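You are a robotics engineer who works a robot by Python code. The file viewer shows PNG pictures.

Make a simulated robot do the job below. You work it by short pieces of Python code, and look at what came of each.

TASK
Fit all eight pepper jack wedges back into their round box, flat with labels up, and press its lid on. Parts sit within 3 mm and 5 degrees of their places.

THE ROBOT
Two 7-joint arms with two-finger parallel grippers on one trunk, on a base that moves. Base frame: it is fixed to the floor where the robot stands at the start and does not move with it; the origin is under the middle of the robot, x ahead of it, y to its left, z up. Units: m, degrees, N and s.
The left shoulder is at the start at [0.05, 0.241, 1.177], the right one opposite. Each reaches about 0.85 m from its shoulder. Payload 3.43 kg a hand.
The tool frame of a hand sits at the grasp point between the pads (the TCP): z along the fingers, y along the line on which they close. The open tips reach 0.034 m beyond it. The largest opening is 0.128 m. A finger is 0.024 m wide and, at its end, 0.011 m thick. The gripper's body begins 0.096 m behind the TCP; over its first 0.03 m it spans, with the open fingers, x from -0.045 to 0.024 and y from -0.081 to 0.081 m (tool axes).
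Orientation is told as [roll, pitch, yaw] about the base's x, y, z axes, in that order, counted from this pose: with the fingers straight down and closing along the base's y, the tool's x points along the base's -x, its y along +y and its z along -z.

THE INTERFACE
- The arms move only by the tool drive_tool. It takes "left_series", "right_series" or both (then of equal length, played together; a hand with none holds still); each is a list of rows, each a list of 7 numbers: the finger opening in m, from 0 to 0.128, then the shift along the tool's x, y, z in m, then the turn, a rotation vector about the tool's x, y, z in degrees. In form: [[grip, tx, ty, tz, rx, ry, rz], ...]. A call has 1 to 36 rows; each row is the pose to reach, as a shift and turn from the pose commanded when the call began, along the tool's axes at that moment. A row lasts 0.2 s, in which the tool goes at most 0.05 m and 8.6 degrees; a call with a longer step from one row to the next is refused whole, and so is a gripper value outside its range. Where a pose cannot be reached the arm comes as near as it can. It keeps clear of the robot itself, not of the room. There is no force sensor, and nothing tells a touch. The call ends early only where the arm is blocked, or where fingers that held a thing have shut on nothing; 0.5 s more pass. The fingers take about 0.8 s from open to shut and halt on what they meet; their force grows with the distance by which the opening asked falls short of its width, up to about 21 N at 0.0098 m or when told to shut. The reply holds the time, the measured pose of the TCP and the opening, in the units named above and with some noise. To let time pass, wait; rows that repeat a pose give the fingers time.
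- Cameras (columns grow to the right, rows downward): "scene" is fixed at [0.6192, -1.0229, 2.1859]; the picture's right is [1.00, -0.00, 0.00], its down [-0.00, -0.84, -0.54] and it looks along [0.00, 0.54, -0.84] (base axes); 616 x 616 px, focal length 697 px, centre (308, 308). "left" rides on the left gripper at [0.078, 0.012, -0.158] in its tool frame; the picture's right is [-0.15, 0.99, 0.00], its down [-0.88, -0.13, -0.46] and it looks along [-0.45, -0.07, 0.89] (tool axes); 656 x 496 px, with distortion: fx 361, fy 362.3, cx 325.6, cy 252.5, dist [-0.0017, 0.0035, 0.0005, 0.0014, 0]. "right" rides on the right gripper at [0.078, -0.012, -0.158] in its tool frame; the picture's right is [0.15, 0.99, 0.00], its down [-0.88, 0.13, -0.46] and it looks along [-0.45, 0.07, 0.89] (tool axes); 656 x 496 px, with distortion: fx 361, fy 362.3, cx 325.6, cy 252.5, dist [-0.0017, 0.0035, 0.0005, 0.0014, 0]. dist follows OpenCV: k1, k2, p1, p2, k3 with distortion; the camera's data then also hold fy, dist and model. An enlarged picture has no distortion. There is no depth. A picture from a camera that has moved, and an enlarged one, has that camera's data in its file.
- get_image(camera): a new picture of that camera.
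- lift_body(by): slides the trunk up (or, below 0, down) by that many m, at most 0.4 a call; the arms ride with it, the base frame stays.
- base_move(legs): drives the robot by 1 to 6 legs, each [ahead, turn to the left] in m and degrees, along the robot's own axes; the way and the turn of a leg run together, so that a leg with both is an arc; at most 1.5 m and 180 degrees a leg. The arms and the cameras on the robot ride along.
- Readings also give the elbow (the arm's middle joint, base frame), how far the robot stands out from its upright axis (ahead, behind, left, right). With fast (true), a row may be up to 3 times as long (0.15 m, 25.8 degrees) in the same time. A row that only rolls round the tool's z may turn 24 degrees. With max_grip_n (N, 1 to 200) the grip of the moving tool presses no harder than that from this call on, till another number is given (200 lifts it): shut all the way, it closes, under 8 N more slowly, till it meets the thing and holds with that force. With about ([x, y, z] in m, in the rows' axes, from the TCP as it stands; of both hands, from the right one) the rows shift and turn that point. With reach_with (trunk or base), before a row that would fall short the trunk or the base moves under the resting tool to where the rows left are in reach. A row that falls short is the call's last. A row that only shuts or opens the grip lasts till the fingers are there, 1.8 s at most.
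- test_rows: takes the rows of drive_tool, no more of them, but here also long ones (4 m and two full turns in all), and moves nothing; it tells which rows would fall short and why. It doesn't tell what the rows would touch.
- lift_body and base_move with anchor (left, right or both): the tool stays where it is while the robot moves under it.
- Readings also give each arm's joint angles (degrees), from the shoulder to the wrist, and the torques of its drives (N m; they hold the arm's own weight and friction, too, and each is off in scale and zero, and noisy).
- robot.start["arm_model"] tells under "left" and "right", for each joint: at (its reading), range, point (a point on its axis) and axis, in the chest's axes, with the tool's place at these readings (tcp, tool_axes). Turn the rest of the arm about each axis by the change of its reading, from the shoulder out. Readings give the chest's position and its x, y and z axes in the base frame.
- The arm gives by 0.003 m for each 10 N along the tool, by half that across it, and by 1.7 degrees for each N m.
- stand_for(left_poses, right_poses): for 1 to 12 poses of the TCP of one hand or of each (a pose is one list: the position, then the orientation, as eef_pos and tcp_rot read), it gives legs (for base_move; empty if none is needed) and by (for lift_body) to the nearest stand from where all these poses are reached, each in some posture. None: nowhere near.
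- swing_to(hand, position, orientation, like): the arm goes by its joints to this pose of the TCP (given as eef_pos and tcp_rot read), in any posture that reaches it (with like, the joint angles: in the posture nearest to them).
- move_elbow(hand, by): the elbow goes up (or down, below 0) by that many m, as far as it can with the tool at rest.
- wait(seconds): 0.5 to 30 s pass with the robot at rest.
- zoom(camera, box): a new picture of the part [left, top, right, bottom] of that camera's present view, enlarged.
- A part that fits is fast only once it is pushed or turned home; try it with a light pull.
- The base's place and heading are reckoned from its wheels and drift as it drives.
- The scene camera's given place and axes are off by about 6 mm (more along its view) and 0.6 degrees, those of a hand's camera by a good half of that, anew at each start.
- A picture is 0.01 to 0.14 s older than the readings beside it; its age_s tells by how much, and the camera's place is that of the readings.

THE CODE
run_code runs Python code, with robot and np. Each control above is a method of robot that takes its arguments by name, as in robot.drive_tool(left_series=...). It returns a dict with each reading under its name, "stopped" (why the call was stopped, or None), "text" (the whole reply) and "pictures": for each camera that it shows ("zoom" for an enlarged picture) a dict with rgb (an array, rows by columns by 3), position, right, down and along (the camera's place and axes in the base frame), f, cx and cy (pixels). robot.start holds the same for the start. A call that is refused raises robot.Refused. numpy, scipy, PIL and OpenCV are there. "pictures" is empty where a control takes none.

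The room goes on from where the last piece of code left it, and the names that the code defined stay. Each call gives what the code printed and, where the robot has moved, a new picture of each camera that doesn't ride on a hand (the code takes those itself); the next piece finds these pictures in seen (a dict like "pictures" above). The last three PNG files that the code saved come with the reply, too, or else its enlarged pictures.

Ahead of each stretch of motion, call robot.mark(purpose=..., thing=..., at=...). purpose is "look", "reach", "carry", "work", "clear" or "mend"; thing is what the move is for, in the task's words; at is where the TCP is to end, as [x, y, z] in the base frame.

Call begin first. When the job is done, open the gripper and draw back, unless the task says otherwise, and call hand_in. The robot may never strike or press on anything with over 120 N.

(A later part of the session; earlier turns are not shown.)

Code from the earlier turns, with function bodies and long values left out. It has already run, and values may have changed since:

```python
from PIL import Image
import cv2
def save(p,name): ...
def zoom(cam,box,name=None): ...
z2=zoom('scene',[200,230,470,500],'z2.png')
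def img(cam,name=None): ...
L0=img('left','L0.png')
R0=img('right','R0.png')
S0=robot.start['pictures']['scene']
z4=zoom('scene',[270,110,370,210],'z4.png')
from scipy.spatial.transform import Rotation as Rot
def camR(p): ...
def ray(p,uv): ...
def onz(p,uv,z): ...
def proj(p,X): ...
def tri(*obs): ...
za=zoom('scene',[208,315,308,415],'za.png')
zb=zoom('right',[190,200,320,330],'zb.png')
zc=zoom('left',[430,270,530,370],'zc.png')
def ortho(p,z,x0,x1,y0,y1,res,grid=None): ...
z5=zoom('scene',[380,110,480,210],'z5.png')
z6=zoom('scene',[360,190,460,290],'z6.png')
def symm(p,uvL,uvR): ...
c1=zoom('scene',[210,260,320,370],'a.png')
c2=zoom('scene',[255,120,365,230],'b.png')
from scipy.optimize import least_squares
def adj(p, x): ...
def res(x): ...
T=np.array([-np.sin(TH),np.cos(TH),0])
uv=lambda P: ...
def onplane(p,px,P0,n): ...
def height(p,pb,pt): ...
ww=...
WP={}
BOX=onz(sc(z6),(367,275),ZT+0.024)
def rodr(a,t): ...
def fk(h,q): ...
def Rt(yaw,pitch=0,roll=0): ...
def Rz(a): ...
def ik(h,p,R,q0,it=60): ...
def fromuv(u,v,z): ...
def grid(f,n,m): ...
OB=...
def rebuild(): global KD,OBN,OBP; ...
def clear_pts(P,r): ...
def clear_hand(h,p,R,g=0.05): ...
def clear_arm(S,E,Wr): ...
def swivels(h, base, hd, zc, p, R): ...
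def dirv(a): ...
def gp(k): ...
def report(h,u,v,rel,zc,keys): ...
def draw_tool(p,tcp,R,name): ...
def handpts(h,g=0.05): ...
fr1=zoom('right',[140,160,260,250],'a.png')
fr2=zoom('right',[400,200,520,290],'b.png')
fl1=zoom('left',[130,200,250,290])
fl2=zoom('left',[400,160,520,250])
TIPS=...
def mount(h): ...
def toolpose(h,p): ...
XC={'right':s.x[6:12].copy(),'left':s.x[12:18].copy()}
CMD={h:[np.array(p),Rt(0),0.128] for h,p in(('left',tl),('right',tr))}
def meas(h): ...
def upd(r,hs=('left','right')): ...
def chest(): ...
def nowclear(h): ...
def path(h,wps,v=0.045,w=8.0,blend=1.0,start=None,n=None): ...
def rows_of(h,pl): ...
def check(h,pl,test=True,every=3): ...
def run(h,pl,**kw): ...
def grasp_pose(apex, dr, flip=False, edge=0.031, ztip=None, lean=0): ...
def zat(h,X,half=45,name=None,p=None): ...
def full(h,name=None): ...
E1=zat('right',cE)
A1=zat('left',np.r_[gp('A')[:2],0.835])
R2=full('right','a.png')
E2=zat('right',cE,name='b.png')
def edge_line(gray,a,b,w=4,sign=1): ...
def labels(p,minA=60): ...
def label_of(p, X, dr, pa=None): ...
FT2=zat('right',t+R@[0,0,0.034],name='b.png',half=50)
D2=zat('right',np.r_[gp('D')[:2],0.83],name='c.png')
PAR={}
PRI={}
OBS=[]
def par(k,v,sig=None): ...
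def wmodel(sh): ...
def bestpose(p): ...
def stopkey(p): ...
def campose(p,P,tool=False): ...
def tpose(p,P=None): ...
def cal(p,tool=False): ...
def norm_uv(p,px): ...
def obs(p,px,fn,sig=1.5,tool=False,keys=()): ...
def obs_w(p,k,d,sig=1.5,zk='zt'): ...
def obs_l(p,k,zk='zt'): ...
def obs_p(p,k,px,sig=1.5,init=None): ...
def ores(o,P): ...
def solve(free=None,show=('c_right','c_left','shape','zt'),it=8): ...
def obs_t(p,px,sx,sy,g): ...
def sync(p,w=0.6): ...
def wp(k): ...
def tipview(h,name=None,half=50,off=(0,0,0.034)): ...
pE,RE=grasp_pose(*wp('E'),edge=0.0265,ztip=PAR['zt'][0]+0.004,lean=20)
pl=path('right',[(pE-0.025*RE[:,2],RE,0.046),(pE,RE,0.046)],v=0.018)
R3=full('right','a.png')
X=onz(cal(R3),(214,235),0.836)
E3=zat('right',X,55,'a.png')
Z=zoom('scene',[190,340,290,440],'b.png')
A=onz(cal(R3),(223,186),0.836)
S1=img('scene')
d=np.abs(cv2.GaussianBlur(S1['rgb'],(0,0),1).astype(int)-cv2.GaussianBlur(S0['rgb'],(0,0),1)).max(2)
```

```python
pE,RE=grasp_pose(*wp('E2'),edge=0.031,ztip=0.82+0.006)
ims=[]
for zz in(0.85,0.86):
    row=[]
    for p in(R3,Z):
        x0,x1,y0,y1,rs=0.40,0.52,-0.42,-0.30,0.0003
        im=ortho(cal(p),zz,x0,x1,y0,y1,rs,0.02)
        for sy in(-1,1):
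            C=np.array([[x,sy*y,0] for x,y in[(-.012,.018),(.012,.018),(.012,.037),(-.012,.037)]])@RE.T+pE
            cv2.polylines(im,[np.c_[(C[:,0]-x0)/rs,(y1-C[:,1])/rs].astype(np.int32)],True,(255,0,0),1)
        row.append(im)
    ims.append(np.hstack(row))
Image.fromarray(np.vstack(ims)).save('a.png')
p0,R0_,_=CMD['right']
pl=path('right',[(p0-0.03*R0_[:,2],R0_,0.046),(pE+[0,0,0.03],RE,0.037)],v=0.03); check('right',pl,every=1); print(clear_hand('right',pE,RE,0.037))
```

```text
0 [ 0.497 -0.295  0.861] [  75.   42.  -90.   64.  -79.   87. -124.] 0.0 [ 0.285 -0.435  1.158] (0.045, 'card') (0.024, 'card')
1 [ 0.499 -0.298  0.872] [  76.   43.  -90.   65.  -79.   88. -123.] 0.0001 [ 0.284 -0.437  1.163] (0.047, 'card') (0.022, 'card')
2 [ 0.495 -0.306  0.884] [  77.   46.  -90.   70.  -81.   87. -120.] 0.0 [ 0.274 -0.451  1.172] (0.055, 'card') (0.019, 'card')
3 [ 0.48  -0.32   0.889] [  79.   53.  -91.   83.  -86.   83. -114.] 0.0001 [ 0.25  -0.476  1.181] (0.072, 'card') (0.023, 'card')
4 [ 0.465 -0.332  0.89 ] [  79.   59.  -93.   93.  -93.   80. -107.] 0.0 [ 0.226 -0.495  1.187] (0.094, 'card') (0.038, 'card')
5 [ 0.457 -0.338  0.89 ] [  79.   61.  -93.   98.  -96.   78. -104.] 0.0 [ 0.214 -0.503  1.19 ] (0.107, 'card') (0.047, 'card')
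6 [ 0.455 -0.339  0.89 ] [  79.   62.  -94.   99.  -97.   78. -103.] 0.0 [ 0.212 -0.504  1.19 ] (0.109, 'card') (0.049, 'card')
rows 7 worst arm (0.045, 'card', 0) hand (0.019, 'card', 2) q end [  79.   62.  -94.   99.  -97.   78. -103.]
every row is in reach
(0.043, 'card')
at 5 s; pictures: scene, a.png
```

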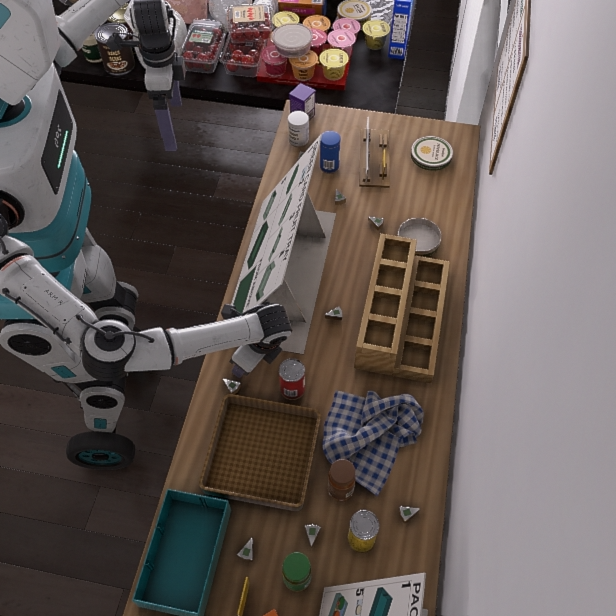

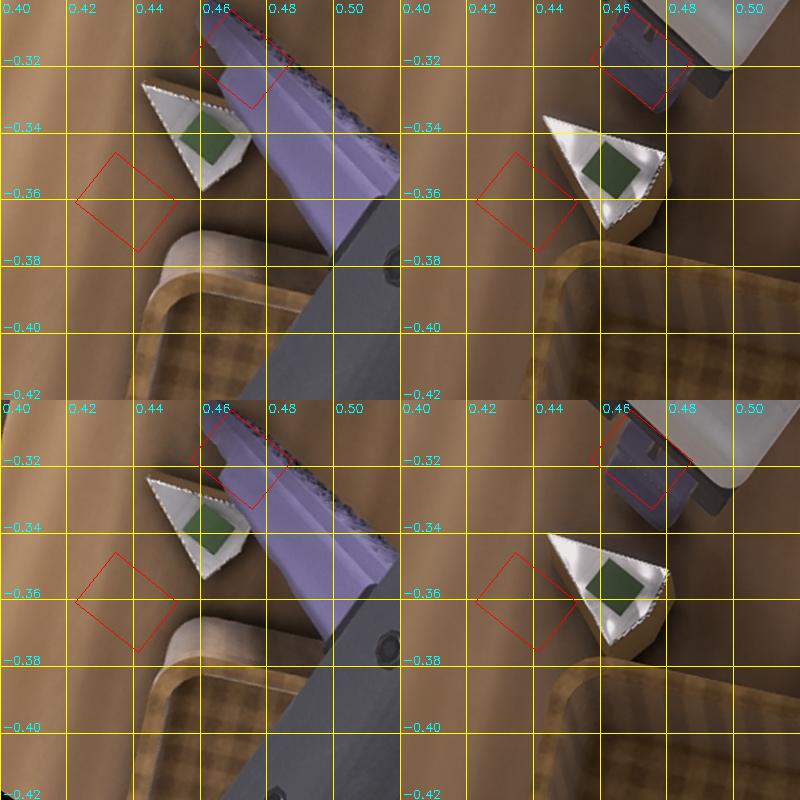

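```python
def mark(purpose,thing,at): robot.mark(purpose=purpose,thing=thing,at=[round(float(x),4) for x in at])
WN='pepper jack wedge'
sync(E3,0.4); p0,R0_,_=CMD['right']
mark('mend',WN,pE)
pl=path('right',[(p0-0.033*R0_[:,2],R0_,0.046),(pE+[0,0,0.037],RE,0.037)],v=0.03)
run('right',pl)
R4=full('right','a.png'); E4=zat('right',X,50,'b.png')
obs_l(E4,'E2'); solve(show=('c_right','shape','zt','wE2'))
def rel(p,k,zk='zt'):
    t,R=tpose(p); a,d=wp(k); return [(Rz(d).T@(t+R@[sx*0.012,0,0.034]-a-[0,0,PAR[zk][0]])).round(4) for sx in(-1,1)]
print(rel(E4,'E2'))
```

```text
sync [-0.0005  0.001  -0.0012] [-0.0383  0.0089  0.2845]
t 7.2 stopped None chest [0.0009, 0.0004, 1.2212] base [0.0008, 0.0017, -0.1]
  right [0.4548, -0.3391, 0.8986] [0.3, 0.0, -38.8] w 0.0387 q [79.4, 62.0, -92.1, 99.4, -96.8, 79.2, -103.1] elb [0.2099, -0.505, 1.1905] clr ((0.113, 'card'), (0.052, 'card'))
cost 49.3 bad []
c_right [-0.0038  0.0007  0.004  -0.0014 -0.0016 -0.0046] +- [0.002  0.0017 0.0014 0.0004 0.0005 0.0009]
shape [0.0369 0.0147 0.0402 0.0166 0.0204 0.0344 0.006 ] +- [0.0002 0.0001 0.0003 0.0003 0.0002 0.0002 0.    ]
zt [0.82] +- [0.0013]
wE2 [ 0.4404 -0.3274 -0.6762] +- [0.0005 0.0004 0.0037]
[array([0.0305, 0.0005, 0.0437]), array([0.0065, 0.0005, 0.0437])]
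at 7 s; pictures: scene, a.png, b.png
```

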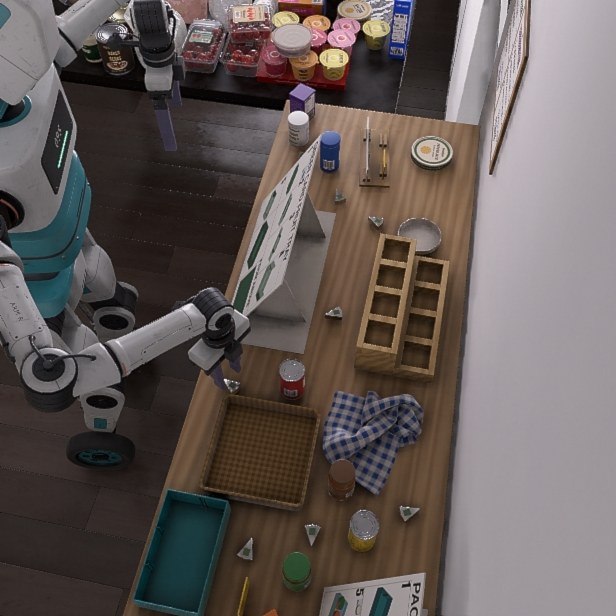

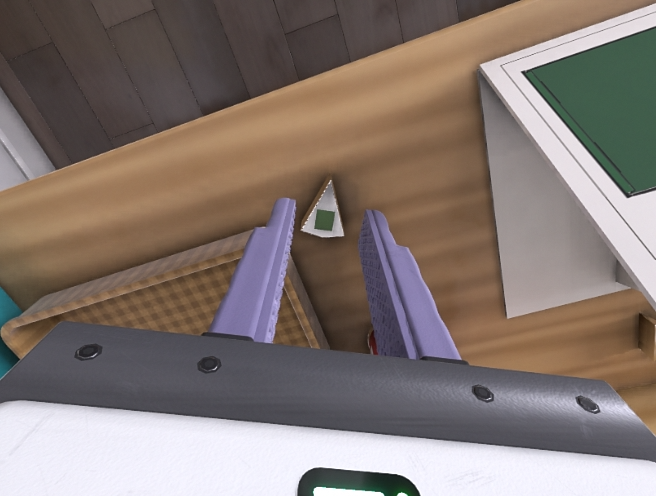

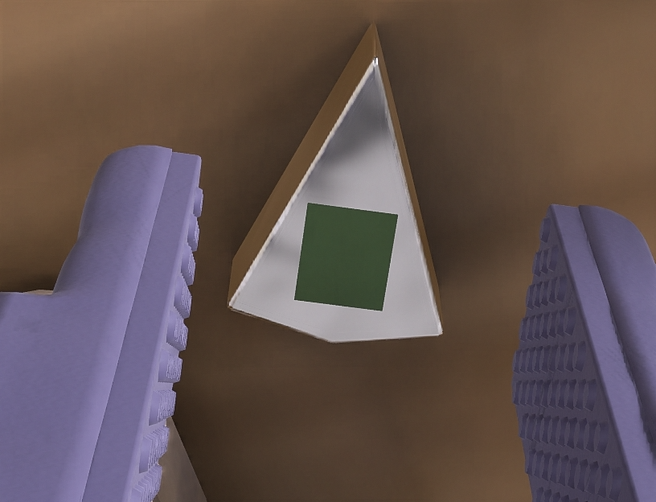

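```python
sync(E4,0.5)
mark('reach',WN,pE)
run('right',path('right',[(pE,RE,0.037)],v=0.018))
E5=tipview('right','a.png')
def inhand(p,flip=False,level=True,guess=0.031):
    # wedge pose in the tool frame from its label (wedge taken level in the base frame unless level=False)
    pc=cal(p,True); Rw=tpose(p)[1].T@Rz(np.degrees(np.arctan2(*(-tpose(p)[1][:,0]*(-1 if flip else 1))[[1,0]])))
    M=wmodel(PAR['shape']); Lm=np.array([M['l%d'%i] for i in range(4)]); t0=np.array([0,0,0.034])-Rw@[guess-0.012,0,0.008]
    u=proj(pc,Lm@Rw.T+t0); q=min(labels(p),key=lambda q:np.linalg.norm(q.mean(0)-u.mean(0)))
    q=min([np.roll(q,k,0) for k in range(4)],key=lambda a:np.abs(a-a.mean(0)-u+u.mean(0)).sum())
    Rf=lambda x:Rw@Rot.from_euler('zyx',[x[3],0,0] if level else x[3:6],degrees=True).as_matrix()
    s_=least_squares(lambda x:(proj(pc,Lm@Rf(x).T+x[:3])-q).ravel(),np.r_[t0,np.zeros(1 if level else 3)],x_scale=[.001]*3+[1]*(1 if level else 3))
    t,R=s_.x[:3],Rf(s_.x); e=R.T@(np.array([0.012 if flip else -0.012,0,0.034])-t)
    print('finger edge in wedge frame',e,'angles',s_.x[3:].round(2),'rms',np.sqrt(np.mean(s_.fun**2)).round(2),'label px',q.mean(0).round(1)); return t,R,e
t,R,e=inhand(E5)
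assert abs(e[1])<0.003 and abs(e[0]-0.031)<0.003
obs_l(E5,'E2'); solve(show=('c_right','zt')); print(rel(E5,'E2'))
def grip(h,g,n=None):
    r=robot.drive_tool(**{h+'_series':[[g,0,0,0,0,0,0]]},**({'max_grip_n':n} if n else {})); CMD[h][2]=g; upd(r,(h,)); return r
r=grip('right',0.0,6)
E6=tipview('right','b.png'); inhand(E6);
```

```text
sync [-0.0002  0.0006  0.0007] [ 0.2835 -0.1779 -0.0787]
t 8.4 stopped None chest [0.001, 0.0005, 1.2212] base [0.0008, 0.0017, -0.1]
  right [0.4536, -0.339, 0.8608] [0.0, 0.0, -38.9] w 0.0387 q [75.5, 60.3, -93.5, 97.0, -99.5, 75.0, -102.9] elb [0.2138, -0.501, 1.1765] clr ((0.1, 'card'), (0.043, 'card'))
finger edge in wedge frame [ 0.0304 -0.0001  0.006 ] angles [0.11] rms 0.05 label px [322.7 363.9]
cost 50.3 bad []
c_right [-0.0034  0.0006  0.0041 -0.0014 -0.0015 -0.0045] +- [0.0019 0.0016 0.0014 0.0004 0.0005 0.0009]
zt [0.8198] +- [0.0012]
[array([ 0.0302, -0.0002,  0.0065]), array([ 0.0062, -0.0001,  0.0065])]
t 11.2 stopped None chest [0.001, 0.0005, 1.2212] base [0.0008, 0.0017, -0.1]
  right [0.4537, -0.3388, 0.8608] [0.0, -0.1, -38.9] w 0.0 q [75.5, 60.4, -93.5, 97.1, -99.5, 75.0, -102.9] elb [0.2138, -0.501, 1.1765] clr ((0.1, 'card'), (0.043, 'card'))
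Traceback (most recent call last):
  File "code22", line 21, in <module>
    E6=tipview('right','b.png'); inhand(E6);
                                 ~~~~~~^^^^
  File "code22", line 9, in inhand
    u=proj(pc,Lm@Rw.T+t0); q=min(labels(p),key=lambda q:np.linalg.norm(q.mean(0)-u.mean(0)))
                             ~~~^^^^^^^^^^^^^^^^^^^^^^^^^^^^^^^^^^^^^^^^^^^^^^^^^^^^^^^^^^^^
ValueError: min() iterable argument is empty
at 11 s; pictures: scene, a.png, b.png
```

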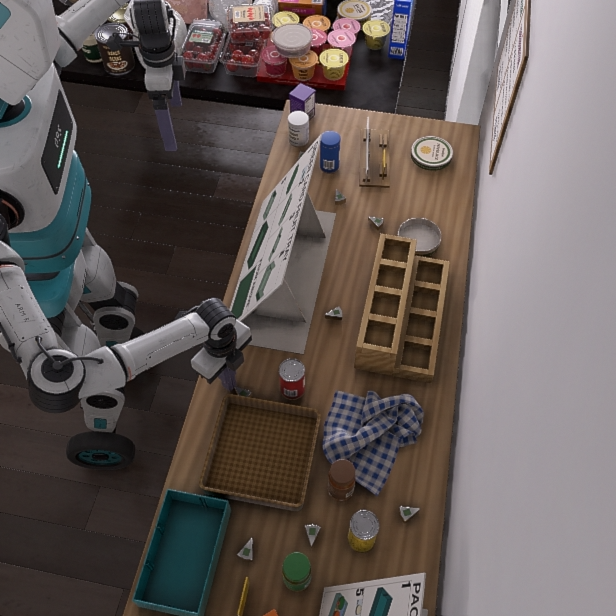

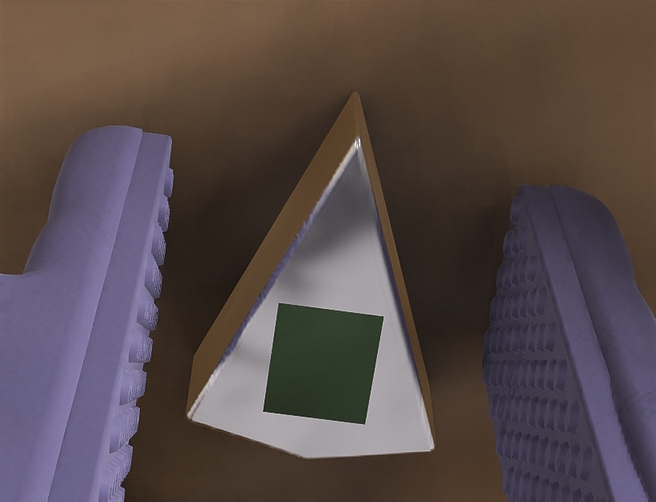

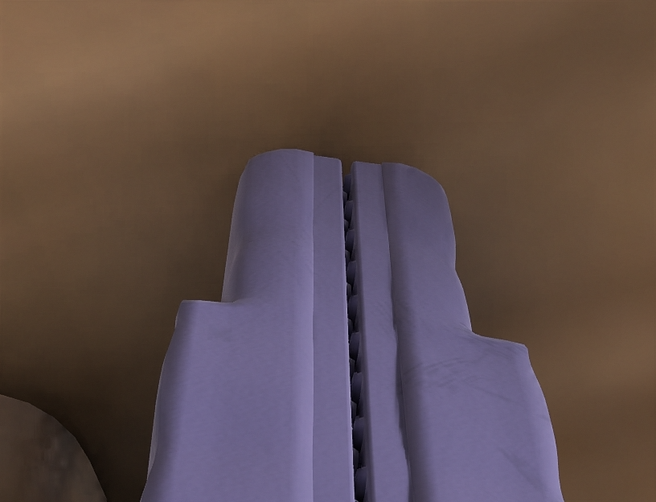

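```python
R6=full('right','a.png'); Z=zoom('scene',[200,345,290,435],'b.png'); print(r['text'])
```

```text
time: 11.2
left_eef_pos: [0.3425, 0.1446, 1.1601]
left_tcp_rot: [0.0, -0.1, -0.1]
left_width: 0.1278
left_joint angles: [112.2, 40.3, -80.1, 116.3, 116.6, -103.3, 80.6]
left_joint torques: [10.32, -0.86, 5.82, -2.62, 0.07, -0.18, -0.17]
left_elbow: [0.2775, 0.4263, 1.3191]
right_eef_pos: [0.4537, -0.3388, 0.8608]
right_tcp_rot: [0.0, -0.1, -38.9]
right_width: 0.0
right_joint angles: [75.5, 60.4, -93.5, 97.1, -99.5, 75.0, -102.9]
right_joint torques: [11.2, 2.37, 6.2, 0.72, -0.04, -0.02, -0.02]
right_elbow: [0.2138, -0.501, 1.1765]
right joints allow a turn about the tool's z of: [270.0, -70.0]
trunk travel left (down, up): [-0.393, 0.008]
robot x, y, heading: [0.0008, 0.0017, -0.1]
stands out: [0.514, 0.28, 0.489, 0.564]
chest position: [0.001, 0.0005, 1.2212]
chest axes: [[1.0, 0.0, 0.0], [0.0, 1.0, 0.0], [0.0, 0.0, 1.0]]
at 11 s; pictures: a.png, b.png
```

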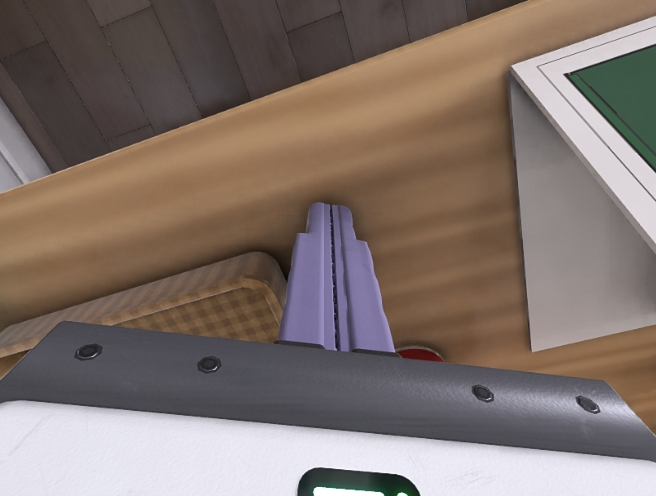

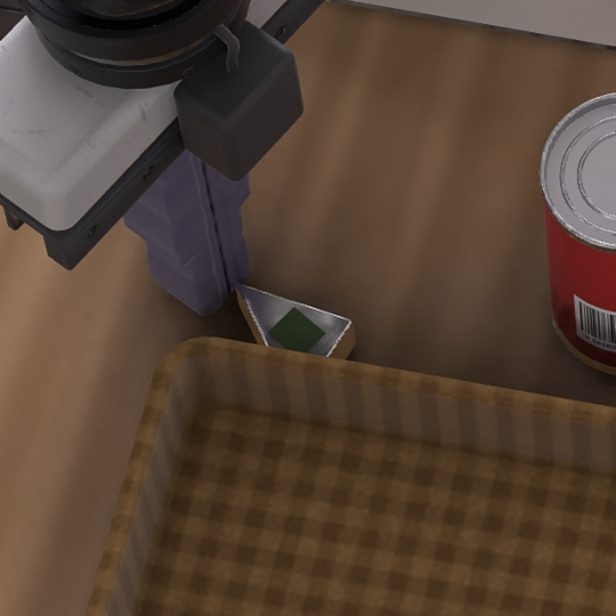

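```python
def wortho(p,k,z,res=0.00006,zk='zt'):
    a,d=wp(k); xs=np.arange(-0.003,0.044,res); ys=np.arange(0.018,-0.018,-res); X,Y=np.meshgrid(xs,ys)
    P=np.stack([X.ravel(),Y.ravel(),np.full(X.size,PAR[zk][0]+z)],1)@Rz(d).T+a; u=(proj(cal(p),P)-0.5).astype(np.float32)
    return cv2.remap(p['rgb'],u[:,0].reshape(X.shape),u[:,1].reshape(X.shape),cv2.INTER_CUBIC)
Hh=PAR['shape'][3]
ims=[wortho(E2,'E',Hh),wortho(E3,'E2',Hh),wortho(E4,'E2',Hh),wortho(E5,'E2',Hh)]
Image.fromarray(np.vstack([np.hstack(ims[:2]),np.hstack(ims[2:])])).save('a.png')
z=zoom('scene',[388,205,452,269],'b.png')
```

```text
at 11 s; pictures: a.png, b.png
```

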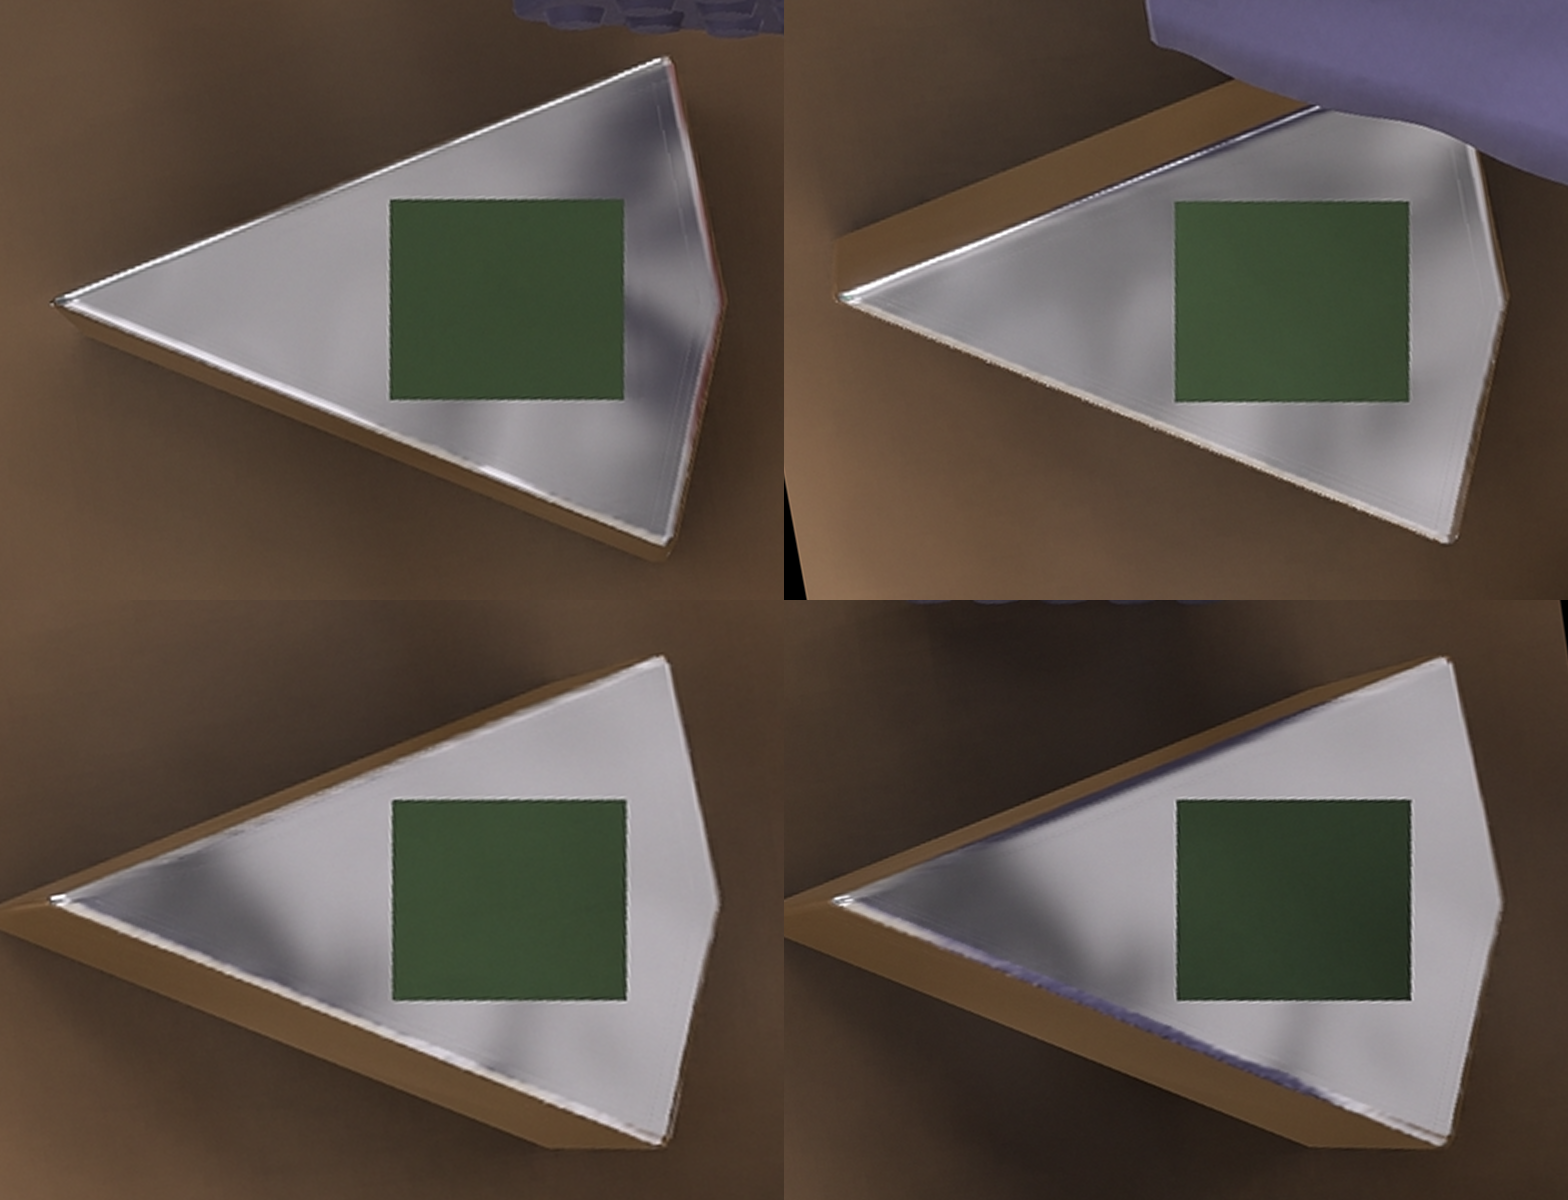

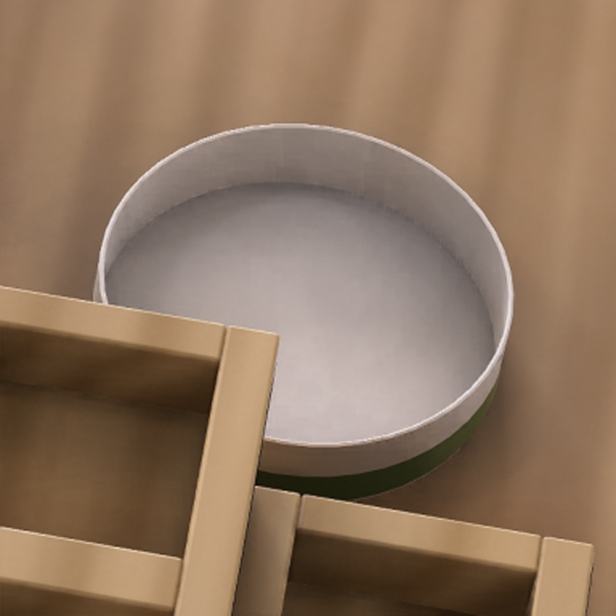

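```python
par('wE3',[0.464,-0.347,-0.68]); obs_w(Z,'E3',{'ap':(238,285),'cl':(352,321),'l0':(295,307),'l1':(326,333),'l3':(268,334)},2); solve(free=['wE3'],show=['wE3'])
OB['basket']=np.vstack([grid(lambda a,b:fromuv(0.525+a*0.2,-0.273,0.825+b*0.034),41,7),grid(lambda a,b:fromuv(0.52+a*0.2,-0.487,0.825+b*0.034),41,7)]); rebuild()
HA=21.5
def grasp2(apex,dr,mode,yaw_near,ztip,shift=0.0):
    # 'sl'/'sr': flat on left/right side, other finger on the opposite corner; 'bl'/'br': flat on a back facet, other finger on the tip
    sg=1 if mode[1]=='l' else -1
    if mode[0]=='s':
        e=dirv(sg*HA); n=dirv(sg*(HA+90)); V=np.array([0.0372,-sg*0.0147,0]); wd=-V@n+0.0002; c=V+n*wd/2-e*shift; yaw=dr+sg*HA
    else:
        n=dirv(sg*12.6); wd=0.0396; c=n*wd/2+dirv(sg*102.6)*shift; yaw=dr+sg*12.6+90
    yaw+=180*np.round((yaw_near-yaw)/180)
    return np.r_[(apex+Rz(dr)@c)[:2],ztip+0.034],Rt(yaw),yaw
for sh in(0,0.002,0.004):
    pE,RE,yE=grasp2(*wp('E3'),'bl',-116,0.82+0.0166-0.0055,sh); P,r_=handpts('right',0.05); P=P@RE.T+pE
    print(sh,pE,yE,clear_pts(P[:6],r_[:6]),clear_hand('right',pE,RE,0.05),clear_hand('right',pE+[0,0,0.035],RE,0.05))
pE,RE,yE=grasp2(*wp('E3'),'bl',-116,0.82+0.0166-0.0055,0.003)
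p0,R0_,_=CMD['right']
pl=path('right',[(p0+[-0.002,0.002,0.036],R0_,0.012),(np.r_[pE[:2],0.902]-0.008*T,Rt(-85),0.04),(pE+[0,0,0.022],RE,0.05)],v=0.03); check('right',pl,every=1)
```

```text
cost 3.8 bad []
wE3 [ 0.4662 -0.3472 -0.7445] +- [0.0004 0.0005 0.0201]
0 [ 0.4833 -0.3571  0.8651] -120.05632964680231 (0.023, 'card') (0.003, 'basket') (0.009, 'basket')
0.002 [ 0.4843 -0.3554  0.8651] -120.05632964680231 (0.021, 'card') (0.004, 'basket') (0.01, 'basket')
0.004 [ 0.4853 -0.3536  0.8651] -120.05632964680231 (0.019, 'card') (0.006, 'basket') (0.012, 'basket')
0 [ 0.455 -0.339  0.862] [  76.   61.  -93.   97.  -99.   75. -103.] 0.0 [ 0.215 -0.501  1.178] (0.099, 'card') (0.014, 'basket')
1 [ 0.455 -0.339  0.876] [  77.   61.  -93.   98.  -98.   77. -103.] 0.0 [ 0.213 -0.503  1.183] (0.104, 'card') (0.015, 'basket')
2 [ 0.455 -0.339  0.892] [  78.   62.  -92.   99.  -97.   79. -100.] 0.0 [ 0.212 -0.505  1.188] (0.109, 'card') (0.015, 'basket')
3 [ 0.459 -0.342  0.897] [ 79.  62. -91.  98. -97.  80. -95.] 0.0001 [ 0.212 -0.504  1.189] (0.11, 'card') (0.015, 'basket')
4 [ 0.464 -0.346  0.898] [ 79.  61. -91.  97. -97.  80. -89.] 0.0001 [ 0.214 -0.503  1.189] (0.109, 'card') (0.012, 'basket')
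5 [ 0.469 -0.35   0.899] [ 79.  61. -91.  95. -96.  80. -82.] 0.0001 [ 0.215 -0.502  1.189] (0.109, 'card') (0.01, 'basket')
6 [ 0.474 -0.355  0.9  ] [ 79.  61. -91.  94. -96.  80. -76.] 0.0001 [ 0.217 -0.501  1.189] (0.108, 'card') (0.009, 'basket')
7 [ 0.479 -0.359  0.901] [ 79.  60. -90.  92. -96.  80. -69.] 0.0001 [ 0.218 -0.5    1.189] (0.108, 'card') (0.009, 'basket')
8 [ 0.482 -0.361  0.901] [ 79.  60. -90.  91. -96.  81. -63.] 0.0001 [ 0.22  -0.499  1.188] (0.107, 'card') (0.009, 'basket')
9 [ 0.484 -0.36   0.898] [ 79.  60. -90.  91. -96.  80. -55.] 0.0001 [ 0.221 -0.498  1.187] (0.105, 'card') (0.009, 'basket')
10 [ 0.484 -0.359  0.895] [ 78.  59. -90.  91. -96.  80. -47.] 0.0001 [ 0.223 -0.497  1.185] (0.103, 'card') (0.012, 'basket')
11 [ 0.484 -0.357  0.892] [ 78.  59. -90.  90. -96.  80. -40.] 0.0001 [ 0.224 -0.496  1.184] (0.1, 'card') (0.009, 'basket')
12 [ 0.485 -0.356  0.889] [ 77.  59. -90.  90. -97.  79. -32.] 0.0001 [ 0.225 -0.495  1.182] (0.098, 'card') (0.007, 'basket')
13 [ 0.485 -0.355  0.887] [ 77.  59. -90.  90. -97.  79. -28.] 0.0 [ 0.225 -0.495  1.182] (0.097, 'card') (0.006, 'basket')
14 [ 0.485 -0.354  0.887] [ 77.  59. -90.  90. -97.  79. -28.] 0.0 [ 0.225 -0.495  1.182] (0.097, 'card') (0.005, 'basket')
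rows 15 worst arm (0.097, 'card', 13) hand (0.005, 'basket', 14) q end [ 77.  59. -90.  90. -97.  79. -28.]
every row is in reach
at 11 s; pictures: scene
```

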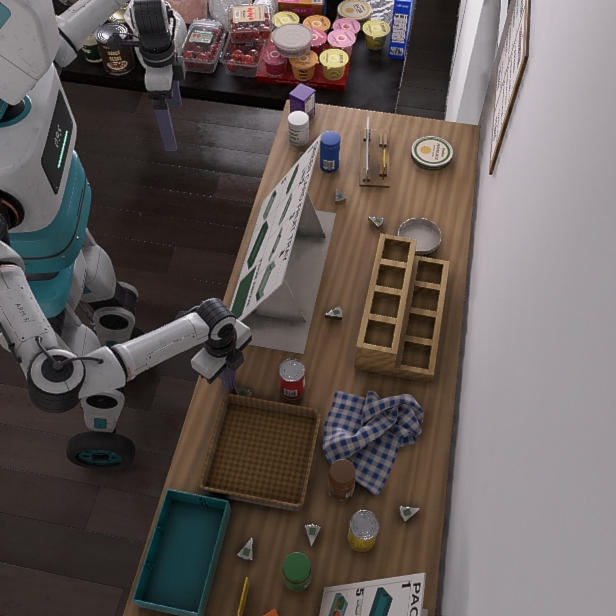

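```python
mark('mend',WN,pE)
pl=path('right',[(p0+[-0.002,0.002,0.04],R0_,0.012),(np.r_[pE[:2],0.904]-0.004*T,Rt(-85),0.04),(pE+[0,0,0.032],Rt(-119),0.048)],v=0.03); check('right',pl,every=0,test=False)
run('right',pl)
R7=full('right','a.png'); E7=zat('right',np.r_[pE[:2],0.835],55,'b.png'); obs_l(E7,'E3'); solve(show=('c_right','zt','wE3'))
```

```text
rows 15 worst arm (0.099, 'card', 0) hand (0.01, 'basket', 13) q end [ 78.  59. -89.  91. -96.  80. -29.]
t 14.6 stopped None chest [0.0004, 0.0005, 1.2208] base [0.0008, 0.0017, -0.1]
  right [0.4826, -0.3533, 0.8968] [0.0, 0.0, -119.4] w 0.0487 q [78.4, 58.7, -89.7, 90.8, -96.3, 80.6, -28.1] elb [0.2251, -0.4965, 1.1853] clr ((0.1, 'card'), (0.01, 'basket'))
cost 57.2 bad []
c_right [-0.0032  0.0009  0.0042 -0.0015 -0.0015 -0.0045] +- [0.0019 0.0016 0.0014 0.0004 0.0005 0.0009]
zt [0.8201] +- [0.0011]
wE3 [ 0.4659 -0.3467 -0.7487] +- [0.0004 0.0005 0.0058]
at 15 s; pictures: scene, a.png, b.png
```

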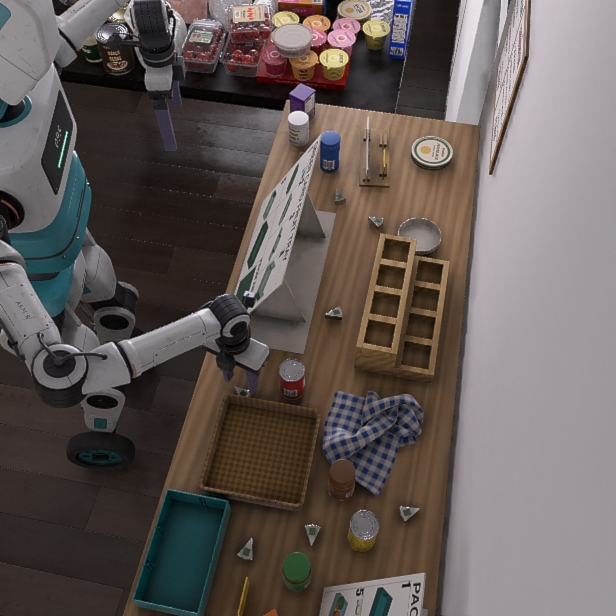

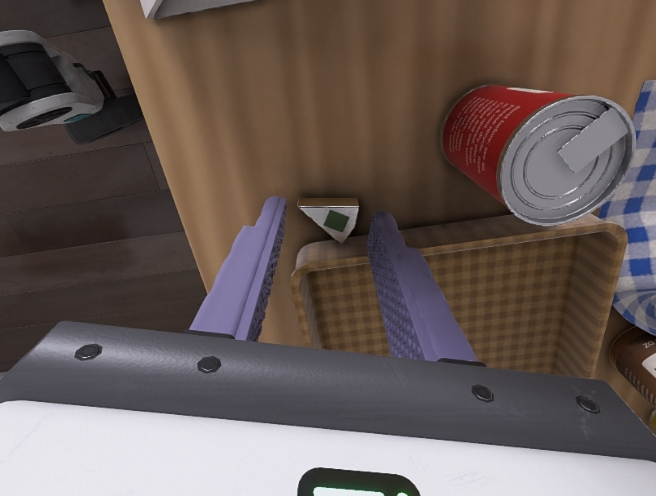

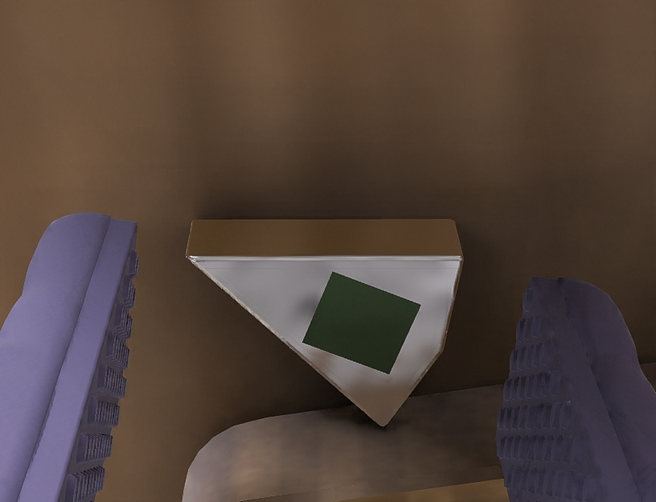

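```python
def inhand(p,guess,level=True,quiet=False):
    # guess: (t,R) of the wedge in the tool frame
    pc=cal(p,True); t0,Rg=guess; Rtool=tpose(p)[1]; x_=Rtool@Rg[:,0]; Rw=Rtool.T@Rz(np.degrees(np.arctan2(x_[1],x_[0])))
    M=wmodel(PAR['shape']); Lm=np.array([M['l%d'%i] for i in range(4)]); cen=Lm.mean(0); Lm=Lm-cen; c0=t0+Rg@cen
    u=proj(pc,Lm@Rw.T+c0); q=min(labels(p),key=lambda q:np.linalg.norm(q.mean(0)-u.mean(0)))
    q=min([np.roll(q,k,0) for k in range(4)],key=lambda a:np.abs(a-a.mean(0)-u+u.mean(0)).sum())
    Rf=lambda x:Rw@Rot.from_euler('zyx',[x[3],0,0] if level else x[3:6],degrees=True).as_matrix()
    s_=least_squares(lambda x:(proj(pc,Lm@Rf(x).T+x[:3])-q).ravel(),np.r_[c0,np.zeros(1 if level else 3)],x_scale=[.001]*3+[1]*(1 if level else 3))
    R=Rf(s_.x); t=s_.x[:3]-R@cen
    if not quiet: print('label in tool',s_.x[:3],'depth',round(0.034-s_.x[2]-3e-4,4),'angles',s_.x[3:].round(2),'rms',np.sqrt(np.mean(s_.fun**2)).round(2),'px',q.mean(0).round(1))
    return t,R
def wtool(p,k,zk='zt'):
    t,R=tpose(p); a,d=wp(k); return R.T@(a+[0,0,PAR[zk][0]]-t),R.T@Rz(d)
sync(E7,0.5)
pE,RE,yE=grasp2(*wp('E3'),'bl',-116,PAR['zt'][0]+0.0166-0.006,0.004)
mark('reach',WN,pE)
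run('right',path('right',[(pE+[0,0,0.016],RE,0.048),(pE,RE,0.048)],v=0.018))
E8=tipview('right','a.png'); g=wtool(E8,'E3'); ih=inhand(E8,g); print(ih[0],g[0]); inhand(E8,g,False)
assert np.linalg.norm(ih[0]-g[0])<0.003
r=grip('right',0.033,6)
E9=tipview('right','b.png'); ih=inhand(E9,ih); inhand(E9,ih,False);
```

```text
sync [-0.0012 -0.0001  0.0002] [-0.0612  0.0221 -0.4084]
t 15.9 stopped None chest [0.0004, 0.0005, 1.2208] base [0.0008, 0.0017, -0.1]
  right [0.4844, -0.3533, 0.8659] [0.0, -0.1, -120.1] w 0.0487 q [75.1, 57.2, -90.6, 88.4, -97.9, 76.8, -27.8] elb [0.23, -0.493, 1.1734] clr ((0.09, 'card'), (0.007, 'basket'))
label in tool [-0.0092  0.0066  0.0275] depth 0.0062 angles [0.04] rms 0.02 px [376.9 351.7]
[-0.0031 -0.0201  0.0444] [-0.0034 -0.0195  0.0453]
label in tool [-0.0092  0.0066  0.0275] depth 0.0062 angles [ 0.05 -0.05 -0.02] rms 0.01 px [376.9 351.7]
t 17.4 stopped None chest [0.0004, 0.0005, 1.2208] base [0.0008, 0.0017, -0.1]
  right [0.4844, -0.3533, 0.8658] [0.0, -0.1, -120.1] w 0.0394 q [75.0, 57.2, -90.6, 88.4, -97.9, 76.8, -27.8] elb [0.23, -0.493, 1.1734] clr ((0.09, 'card'), (0.008, 'basket'))
label in tool [-0.0107  0.0071  0.0302] depth 0.0035 angles [0.12] rms 0.56 px [378.8 353.5]
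label in tool [-0.0114  0.0073  0.0316] depth 0.0021 angles [-0.19 -0.09 -2.64] rms 0.07 px [378.8 353.5]
at 17 s; pictures: scene, a.png, b.png
```

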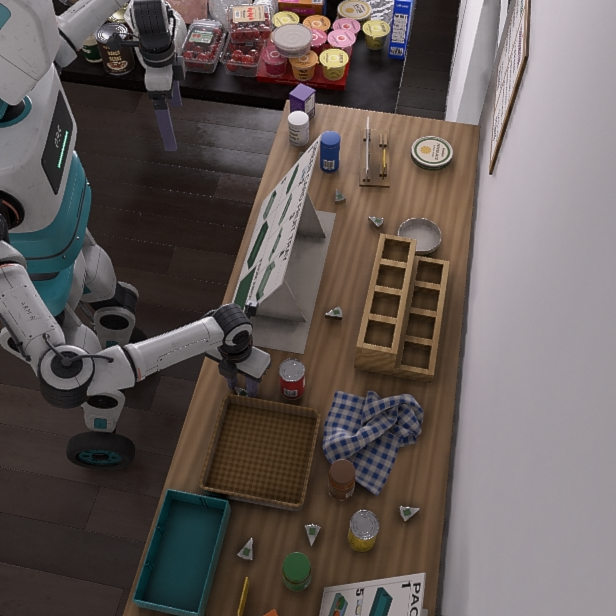

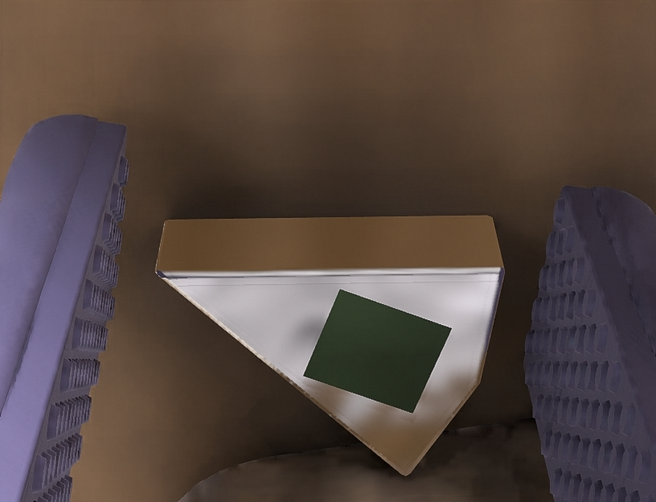

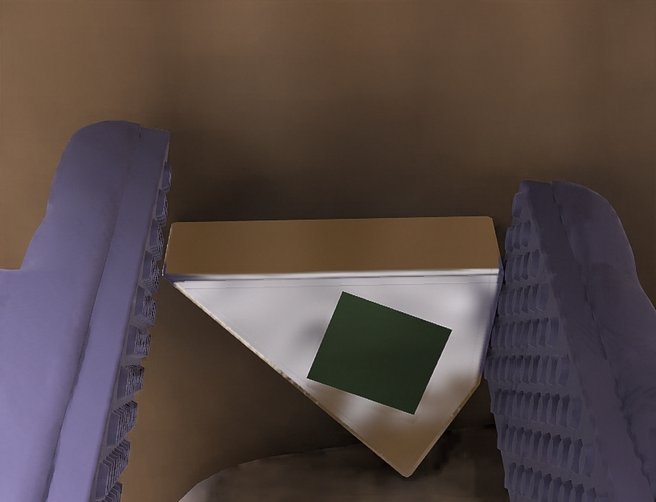

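```python
def inhand(p,guess,level=True,quiet=False,sq=True):
    pc=cal(p,True); t0,Rg=guess; Rtool=tpose(p)[1]; x_=Rtool@Rg[:,0]; Rw=Rtool.T@Rz(np.degrees(np.arctan2(x_[1],x_[0])))
    M=wmodel(PAR['shape']); Lm=np.array([M['l%d'%i] for i in range(4)]); cen=Lm.mean(0); Lm=Lm-cen; c0=t0+Rg@cen
    u=proj(pc,Lm@Rw.T+c0); q=min(labels(p),key=lambda q:np.linalg.norm(q.mean(0)-u.mean(0)))
    q=min([np.roll(q,k,0) for k in range(4)],key=lambda a:np.abs(a-a.mean(0)-u+u.mean(0)).sum())
    Rf=lambda x:Rw@Rot.from_euler('zyx',[x[4],0,0] if level else x[4:7],degrees=True).as_matrix()
    s_=least_squares(lambda x:np.r_[(proj(pc,(Lm@Rf(x).T)*[1,1-x[3],1]+x[:3])-q).ravel(),x[3]*(1 if sq else 1000)],np.r_[c0,0,np.zeros(1 if level else 3)],x_scale=[.001]*3+[.01]+[1]*(1 if level else 3))
    R=Rf(s_.x); t=s_.x[:3]-R@cen
    if not quiet: print('label in tool',s_.x[:3],'depth',round(0.034-s_.x[2]-3e-4,4),'squeeze,angles',s_.x[3:].round(3),'rms',np.sqrt(np.mean(s_.fun**2)).round(2),'px',q.mean(0).round(1))
    return t,R
ih=inhand(E9,ih); inhand(E9,ih,False)
pc_=np.array([0.44,-0.39,1.0])
mark('carry',WN,np.r_[BOX[:2],0.88])
p0,R0_,_=CMD['right']
pl=path('right',[(p0+[0,0,0.015]+0.003*T,R0_,0.033),(p0+[0,0,0.052]+0.003*T,R0_,0.033),(pc_,Rt(-135),0.033)],v=0.025); check('right',pl,every=2)
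run('right',pl,max_grip_n=4)
E10=tipview('right','b.png'); ih=inhand(E10,ih); inhand(E10,ih,False);
```

```text
label in tool [-0.0095  0.0069  0.0276] depth 0.0061 squeeze,angles [0.022 0.069] rms 0.03 px [378.8 353.5]
label in tool [-0.0093  0.0068  0.0272] depth 0.0065 squeeze,angles [ 0.024  0.065 -0.144  0.281] rms 0.01 px [378.8 353.5]
1 [ 0.485 -0.352  0.876] [ 76.  58. -90.  89. -97.  78. -27.] 0.0001 [ 0.227 -0.492  1.177] (0.092, 'card') (0.011, 'basket')
3 [ 0.482 -0.353  0.918] [ 80.  60. -88.  92. -95.  83. -26.] 0.0 [ 0.222 -0.498  1.191] (0.109, 'card') (0.027, 'basket')
5 [ 0.465 -0.368  0.955] [ 83.  65. -87.  97. -93.  88. -21.] 0.0 [ 0.201 -0.512  1.204] (0.147, 'card') (0.061, 'basket')
7 [ 0.445 -0.385  0.99 ] [ 87.  69. -85. 101. -91.  92. -16.] 0.0 [ 0.179 -0.524  1.215] (0.188, 'card') (0.098, 'basket')
9 [ 0.44 -0.39  1.  ] [ 88.  71. -84. 101. -90.  94. -14.] 0.0 [ 0.173 -0.526  1.218] (0.2, 'card') (0.109, 'basket')
rows 10 worst arm (0.09, 'card', 0) hand (0.01, 'basket', 0) q end [ 88.  71. -84. 101. -90.  94. -14.]
every row is in reach
t 19.8 stopped None chest [0.0003, 0.0, 1.2217] base [0.0008, 0.0017, -0.1]
  right [0.4412, -0.3889, 1.0015] [-0.1, -0.3, -134.9] w 0.0389 q [88.2, 70.1, -84.9, 101.2, -89.9, 93.7, -13.9] elb [0.1751, -0.5265, 1.2184] clr ((0.199, 'card'), (0.11, 'basket'))
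label in tool [-0.0093  0.0068  0.0274] depth 0.0063 squeeze,angles [0.022 0.029] rms 0.02 px [378.8 353.5]
label in tool [-0.0091  0.0068  0.0268] depth 0.0069 squeeze,angles [ 0.025  0.049 -0.045  0.363] rms 0.01 px [378.8 353.5]
at 20 s; pictures: scene, b.png
```

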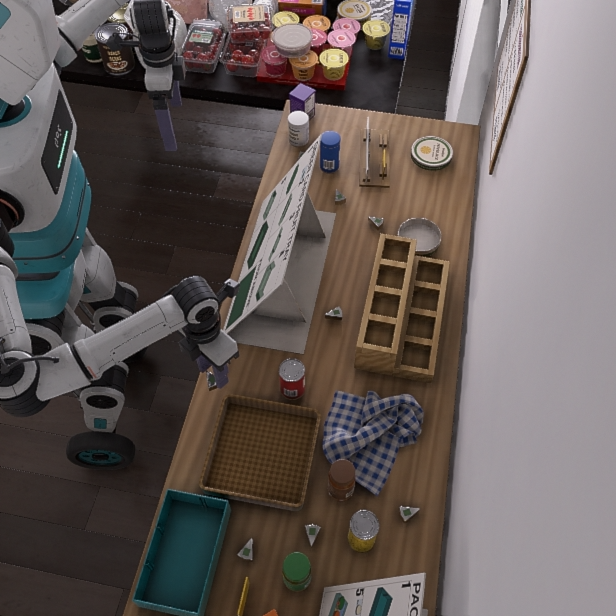

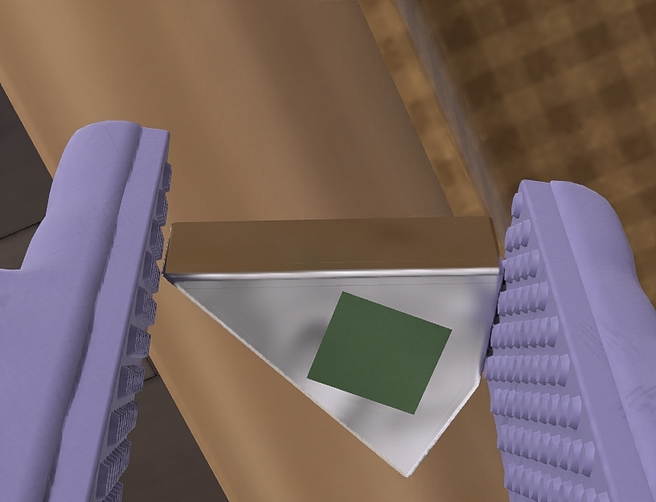

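```python
print([uv(onz(cal(R4),q,0.82)) for q in[(0,191),(258,100),(522,0)]],[uv(onz(cal(R7),q,0.82)) for q in[(103,0),(205,290)]])
z=zoom('scene',[0,170,200,370]); z2_=zoom('scene',[0,280,200,480]); pz=cal(z)
for zz_,nm in((z,'a.png'),(z2_,'b.png')):
    im=np.clip(255*(zz_['rgb']/255.)**0.7,0,255).astype(np.uint8)
    for hz,col in((0.82,(255,0,0)),(0.70,(255,255,0))):
        for xx in(0.05,0.1,0.15):
            q=proj(cal(zz_),[[xx,y,hz] for y in(-0.25,-0.2,-0.15,-0.1,0,0.1,0.15,0.2)]).astype(np.int32); cv2.polylines(im,[q],False,col,1)
            for c_ in q: cv2.circle(im,tuple(map(int,c_)),3,col,-1)
    Image.fromarray(im).save(nm)
BOX=onz(cal(z6),(367,275),0.82+0.025); LID=onz(cal(z5),(322,251),0.82+0.018); print(BOX,uv(BOX),LID,uv(LID))
for k,(p,a_,b_,c_) in ww.items():
    A,B,C=[onz(cal(p),q,0.8366) for q in (a_,b_,c_)]; d=(B+C)/2-A; WP[k]=(A,np.degrees(np.arctan2(d[1],d[0]))); print(k,WP[k],uv(A))
report('right',0.27,0.07,32,1.22,['box','F','G','H','D'])
report('left',0.27,0.07,-20,1.22,['box','A','B','C','lid'])
```

```text
[array([ 0.4378, -0.4454,  0.82  ]), array([ 0.4415, -0.2564,  0.82  ]), array([ 0.4413, -0.0991,  0.82  ])] [array([ 0.4435, -0.1143,  0.82  ]), array([ 0.4403, -0.3041,  0.82  ])]
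[0.9089 0.0513 0.845 ] [0.8784 0.2391 0.845 ] [0.9766 0.3445 0.838 ] [0.8836 0.54   0.838 ]
B (array([0.7122, 0.2156, 0.8366]), np.float64(-76.35150708109927)) [0.6518 0.359  0.8366]
C (array([0.7879, 0.1194, 0.8366]), np.float64(-32.64346096324803)) [0.7458 0.2806 0.8366]
D (array([ 0.6677, -0.1694,  0.8366]), np.float64(13.126215153363196)) [ 0.6884 -0.0268  0.8366]
E (array([ 0.4744, -0.2791,  0.8366]), np.float64(-36.2787888518632)) [ 0.5221 -0.1744  0.8366]
F (array([ 0.8367, -0.6213,  0.8366]), np.float64(-166.05481696239949)) [ 0.9476 -0.4338  0.8366]
G (array([ 0.6234, -0.6874,  0.8366]), np.float64(85.79304725553988)) [ 0.7527 -0.5428  0.8366]
H (array([ 0.51  , -0.6692,  0.8366]), np.float64(-108.91430961689193)) [ 0.638  -0.5485  0.8366]
== right 0.27 0.07 32 1.22
box 0.572 [(-30, 88, 0.005), (-15, 84, 0.024), (0, 78, 0.044), (15, 73, 0.063), (30, 68, 0.079), (45, 63, 0.086), (60, 59, 0.086)]
F 0.605 [(-30, 83, 0.035), (-15, 80, 0.035), (0, 78, 0.035), (15, 76, 0.035), (30, 74, 0.035), (45, 72, 0.035), (60, 71, 0.035)]
G 0.531 [(-30, 92, 0.144), (-15, 86, 0.144), (0, 78, 0.144), (15, 71, 0.144), (30, 63, 0.144), (45, 57, 0.144), (60, 51, 0.144)]
H 0.514 [(-30, 94, 0.155), (-15, 86, 0.155), (0, 78, 0.155), (15, 70, 0.155), (30, 62, 0.155), (45, 55, 0.155), (60, 48, 0.155)]
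D 0.305 [(-30, 102, 0.006), (-15, 91, 0.021), (0, 79, 0.041), (15, 66, 0.043), (30, 53, 0.043), (45, 40, 0.043), (60, 27, 0.043)]
== left 0.27 0.07 -20 1.22
box 0.495 [(-30, 95, 0.05), (-15, 87, 0.069), (0, 78, 0.086), (15, 69, 0.086), (30, 61, 0.086), (45, 52, 0.086), (60, 46, 0.086)]
A 0.253 [(-30, 103, 0.136), (-15, 91, 0.136), (0, 79, 0.136), (15, 67, 0.136), (30, 54, 0.136), (45, 40, 0.136), (60, 27, 0.136)]
B 0.293 [(-30, 102, 0.02), (-15, 91, 0.02), (0, 79, 0.02), (15, 66, 0.02), (30, 53, 0.02), (45, 40, 0.02), (60, 27, 0.02)]
C 0.384 [(-30, 100, 0.05), (-15, 90, 0.062), (0, 79, 0.074), (15, 67, 0.084), (30, 55, 0.092), (45, 43, 0.098), (60, 32, 0.1)]
lid 0.564 [(-30, 89, 0.081), (-15, 84, 0.081), (0, 78, 0.081), (15, 72, 0.081), (30, 66, 0.081), (45, 61, 0.081), (60, 57, 0.081)]
at 20 s; pictures: a.png, b.png
```

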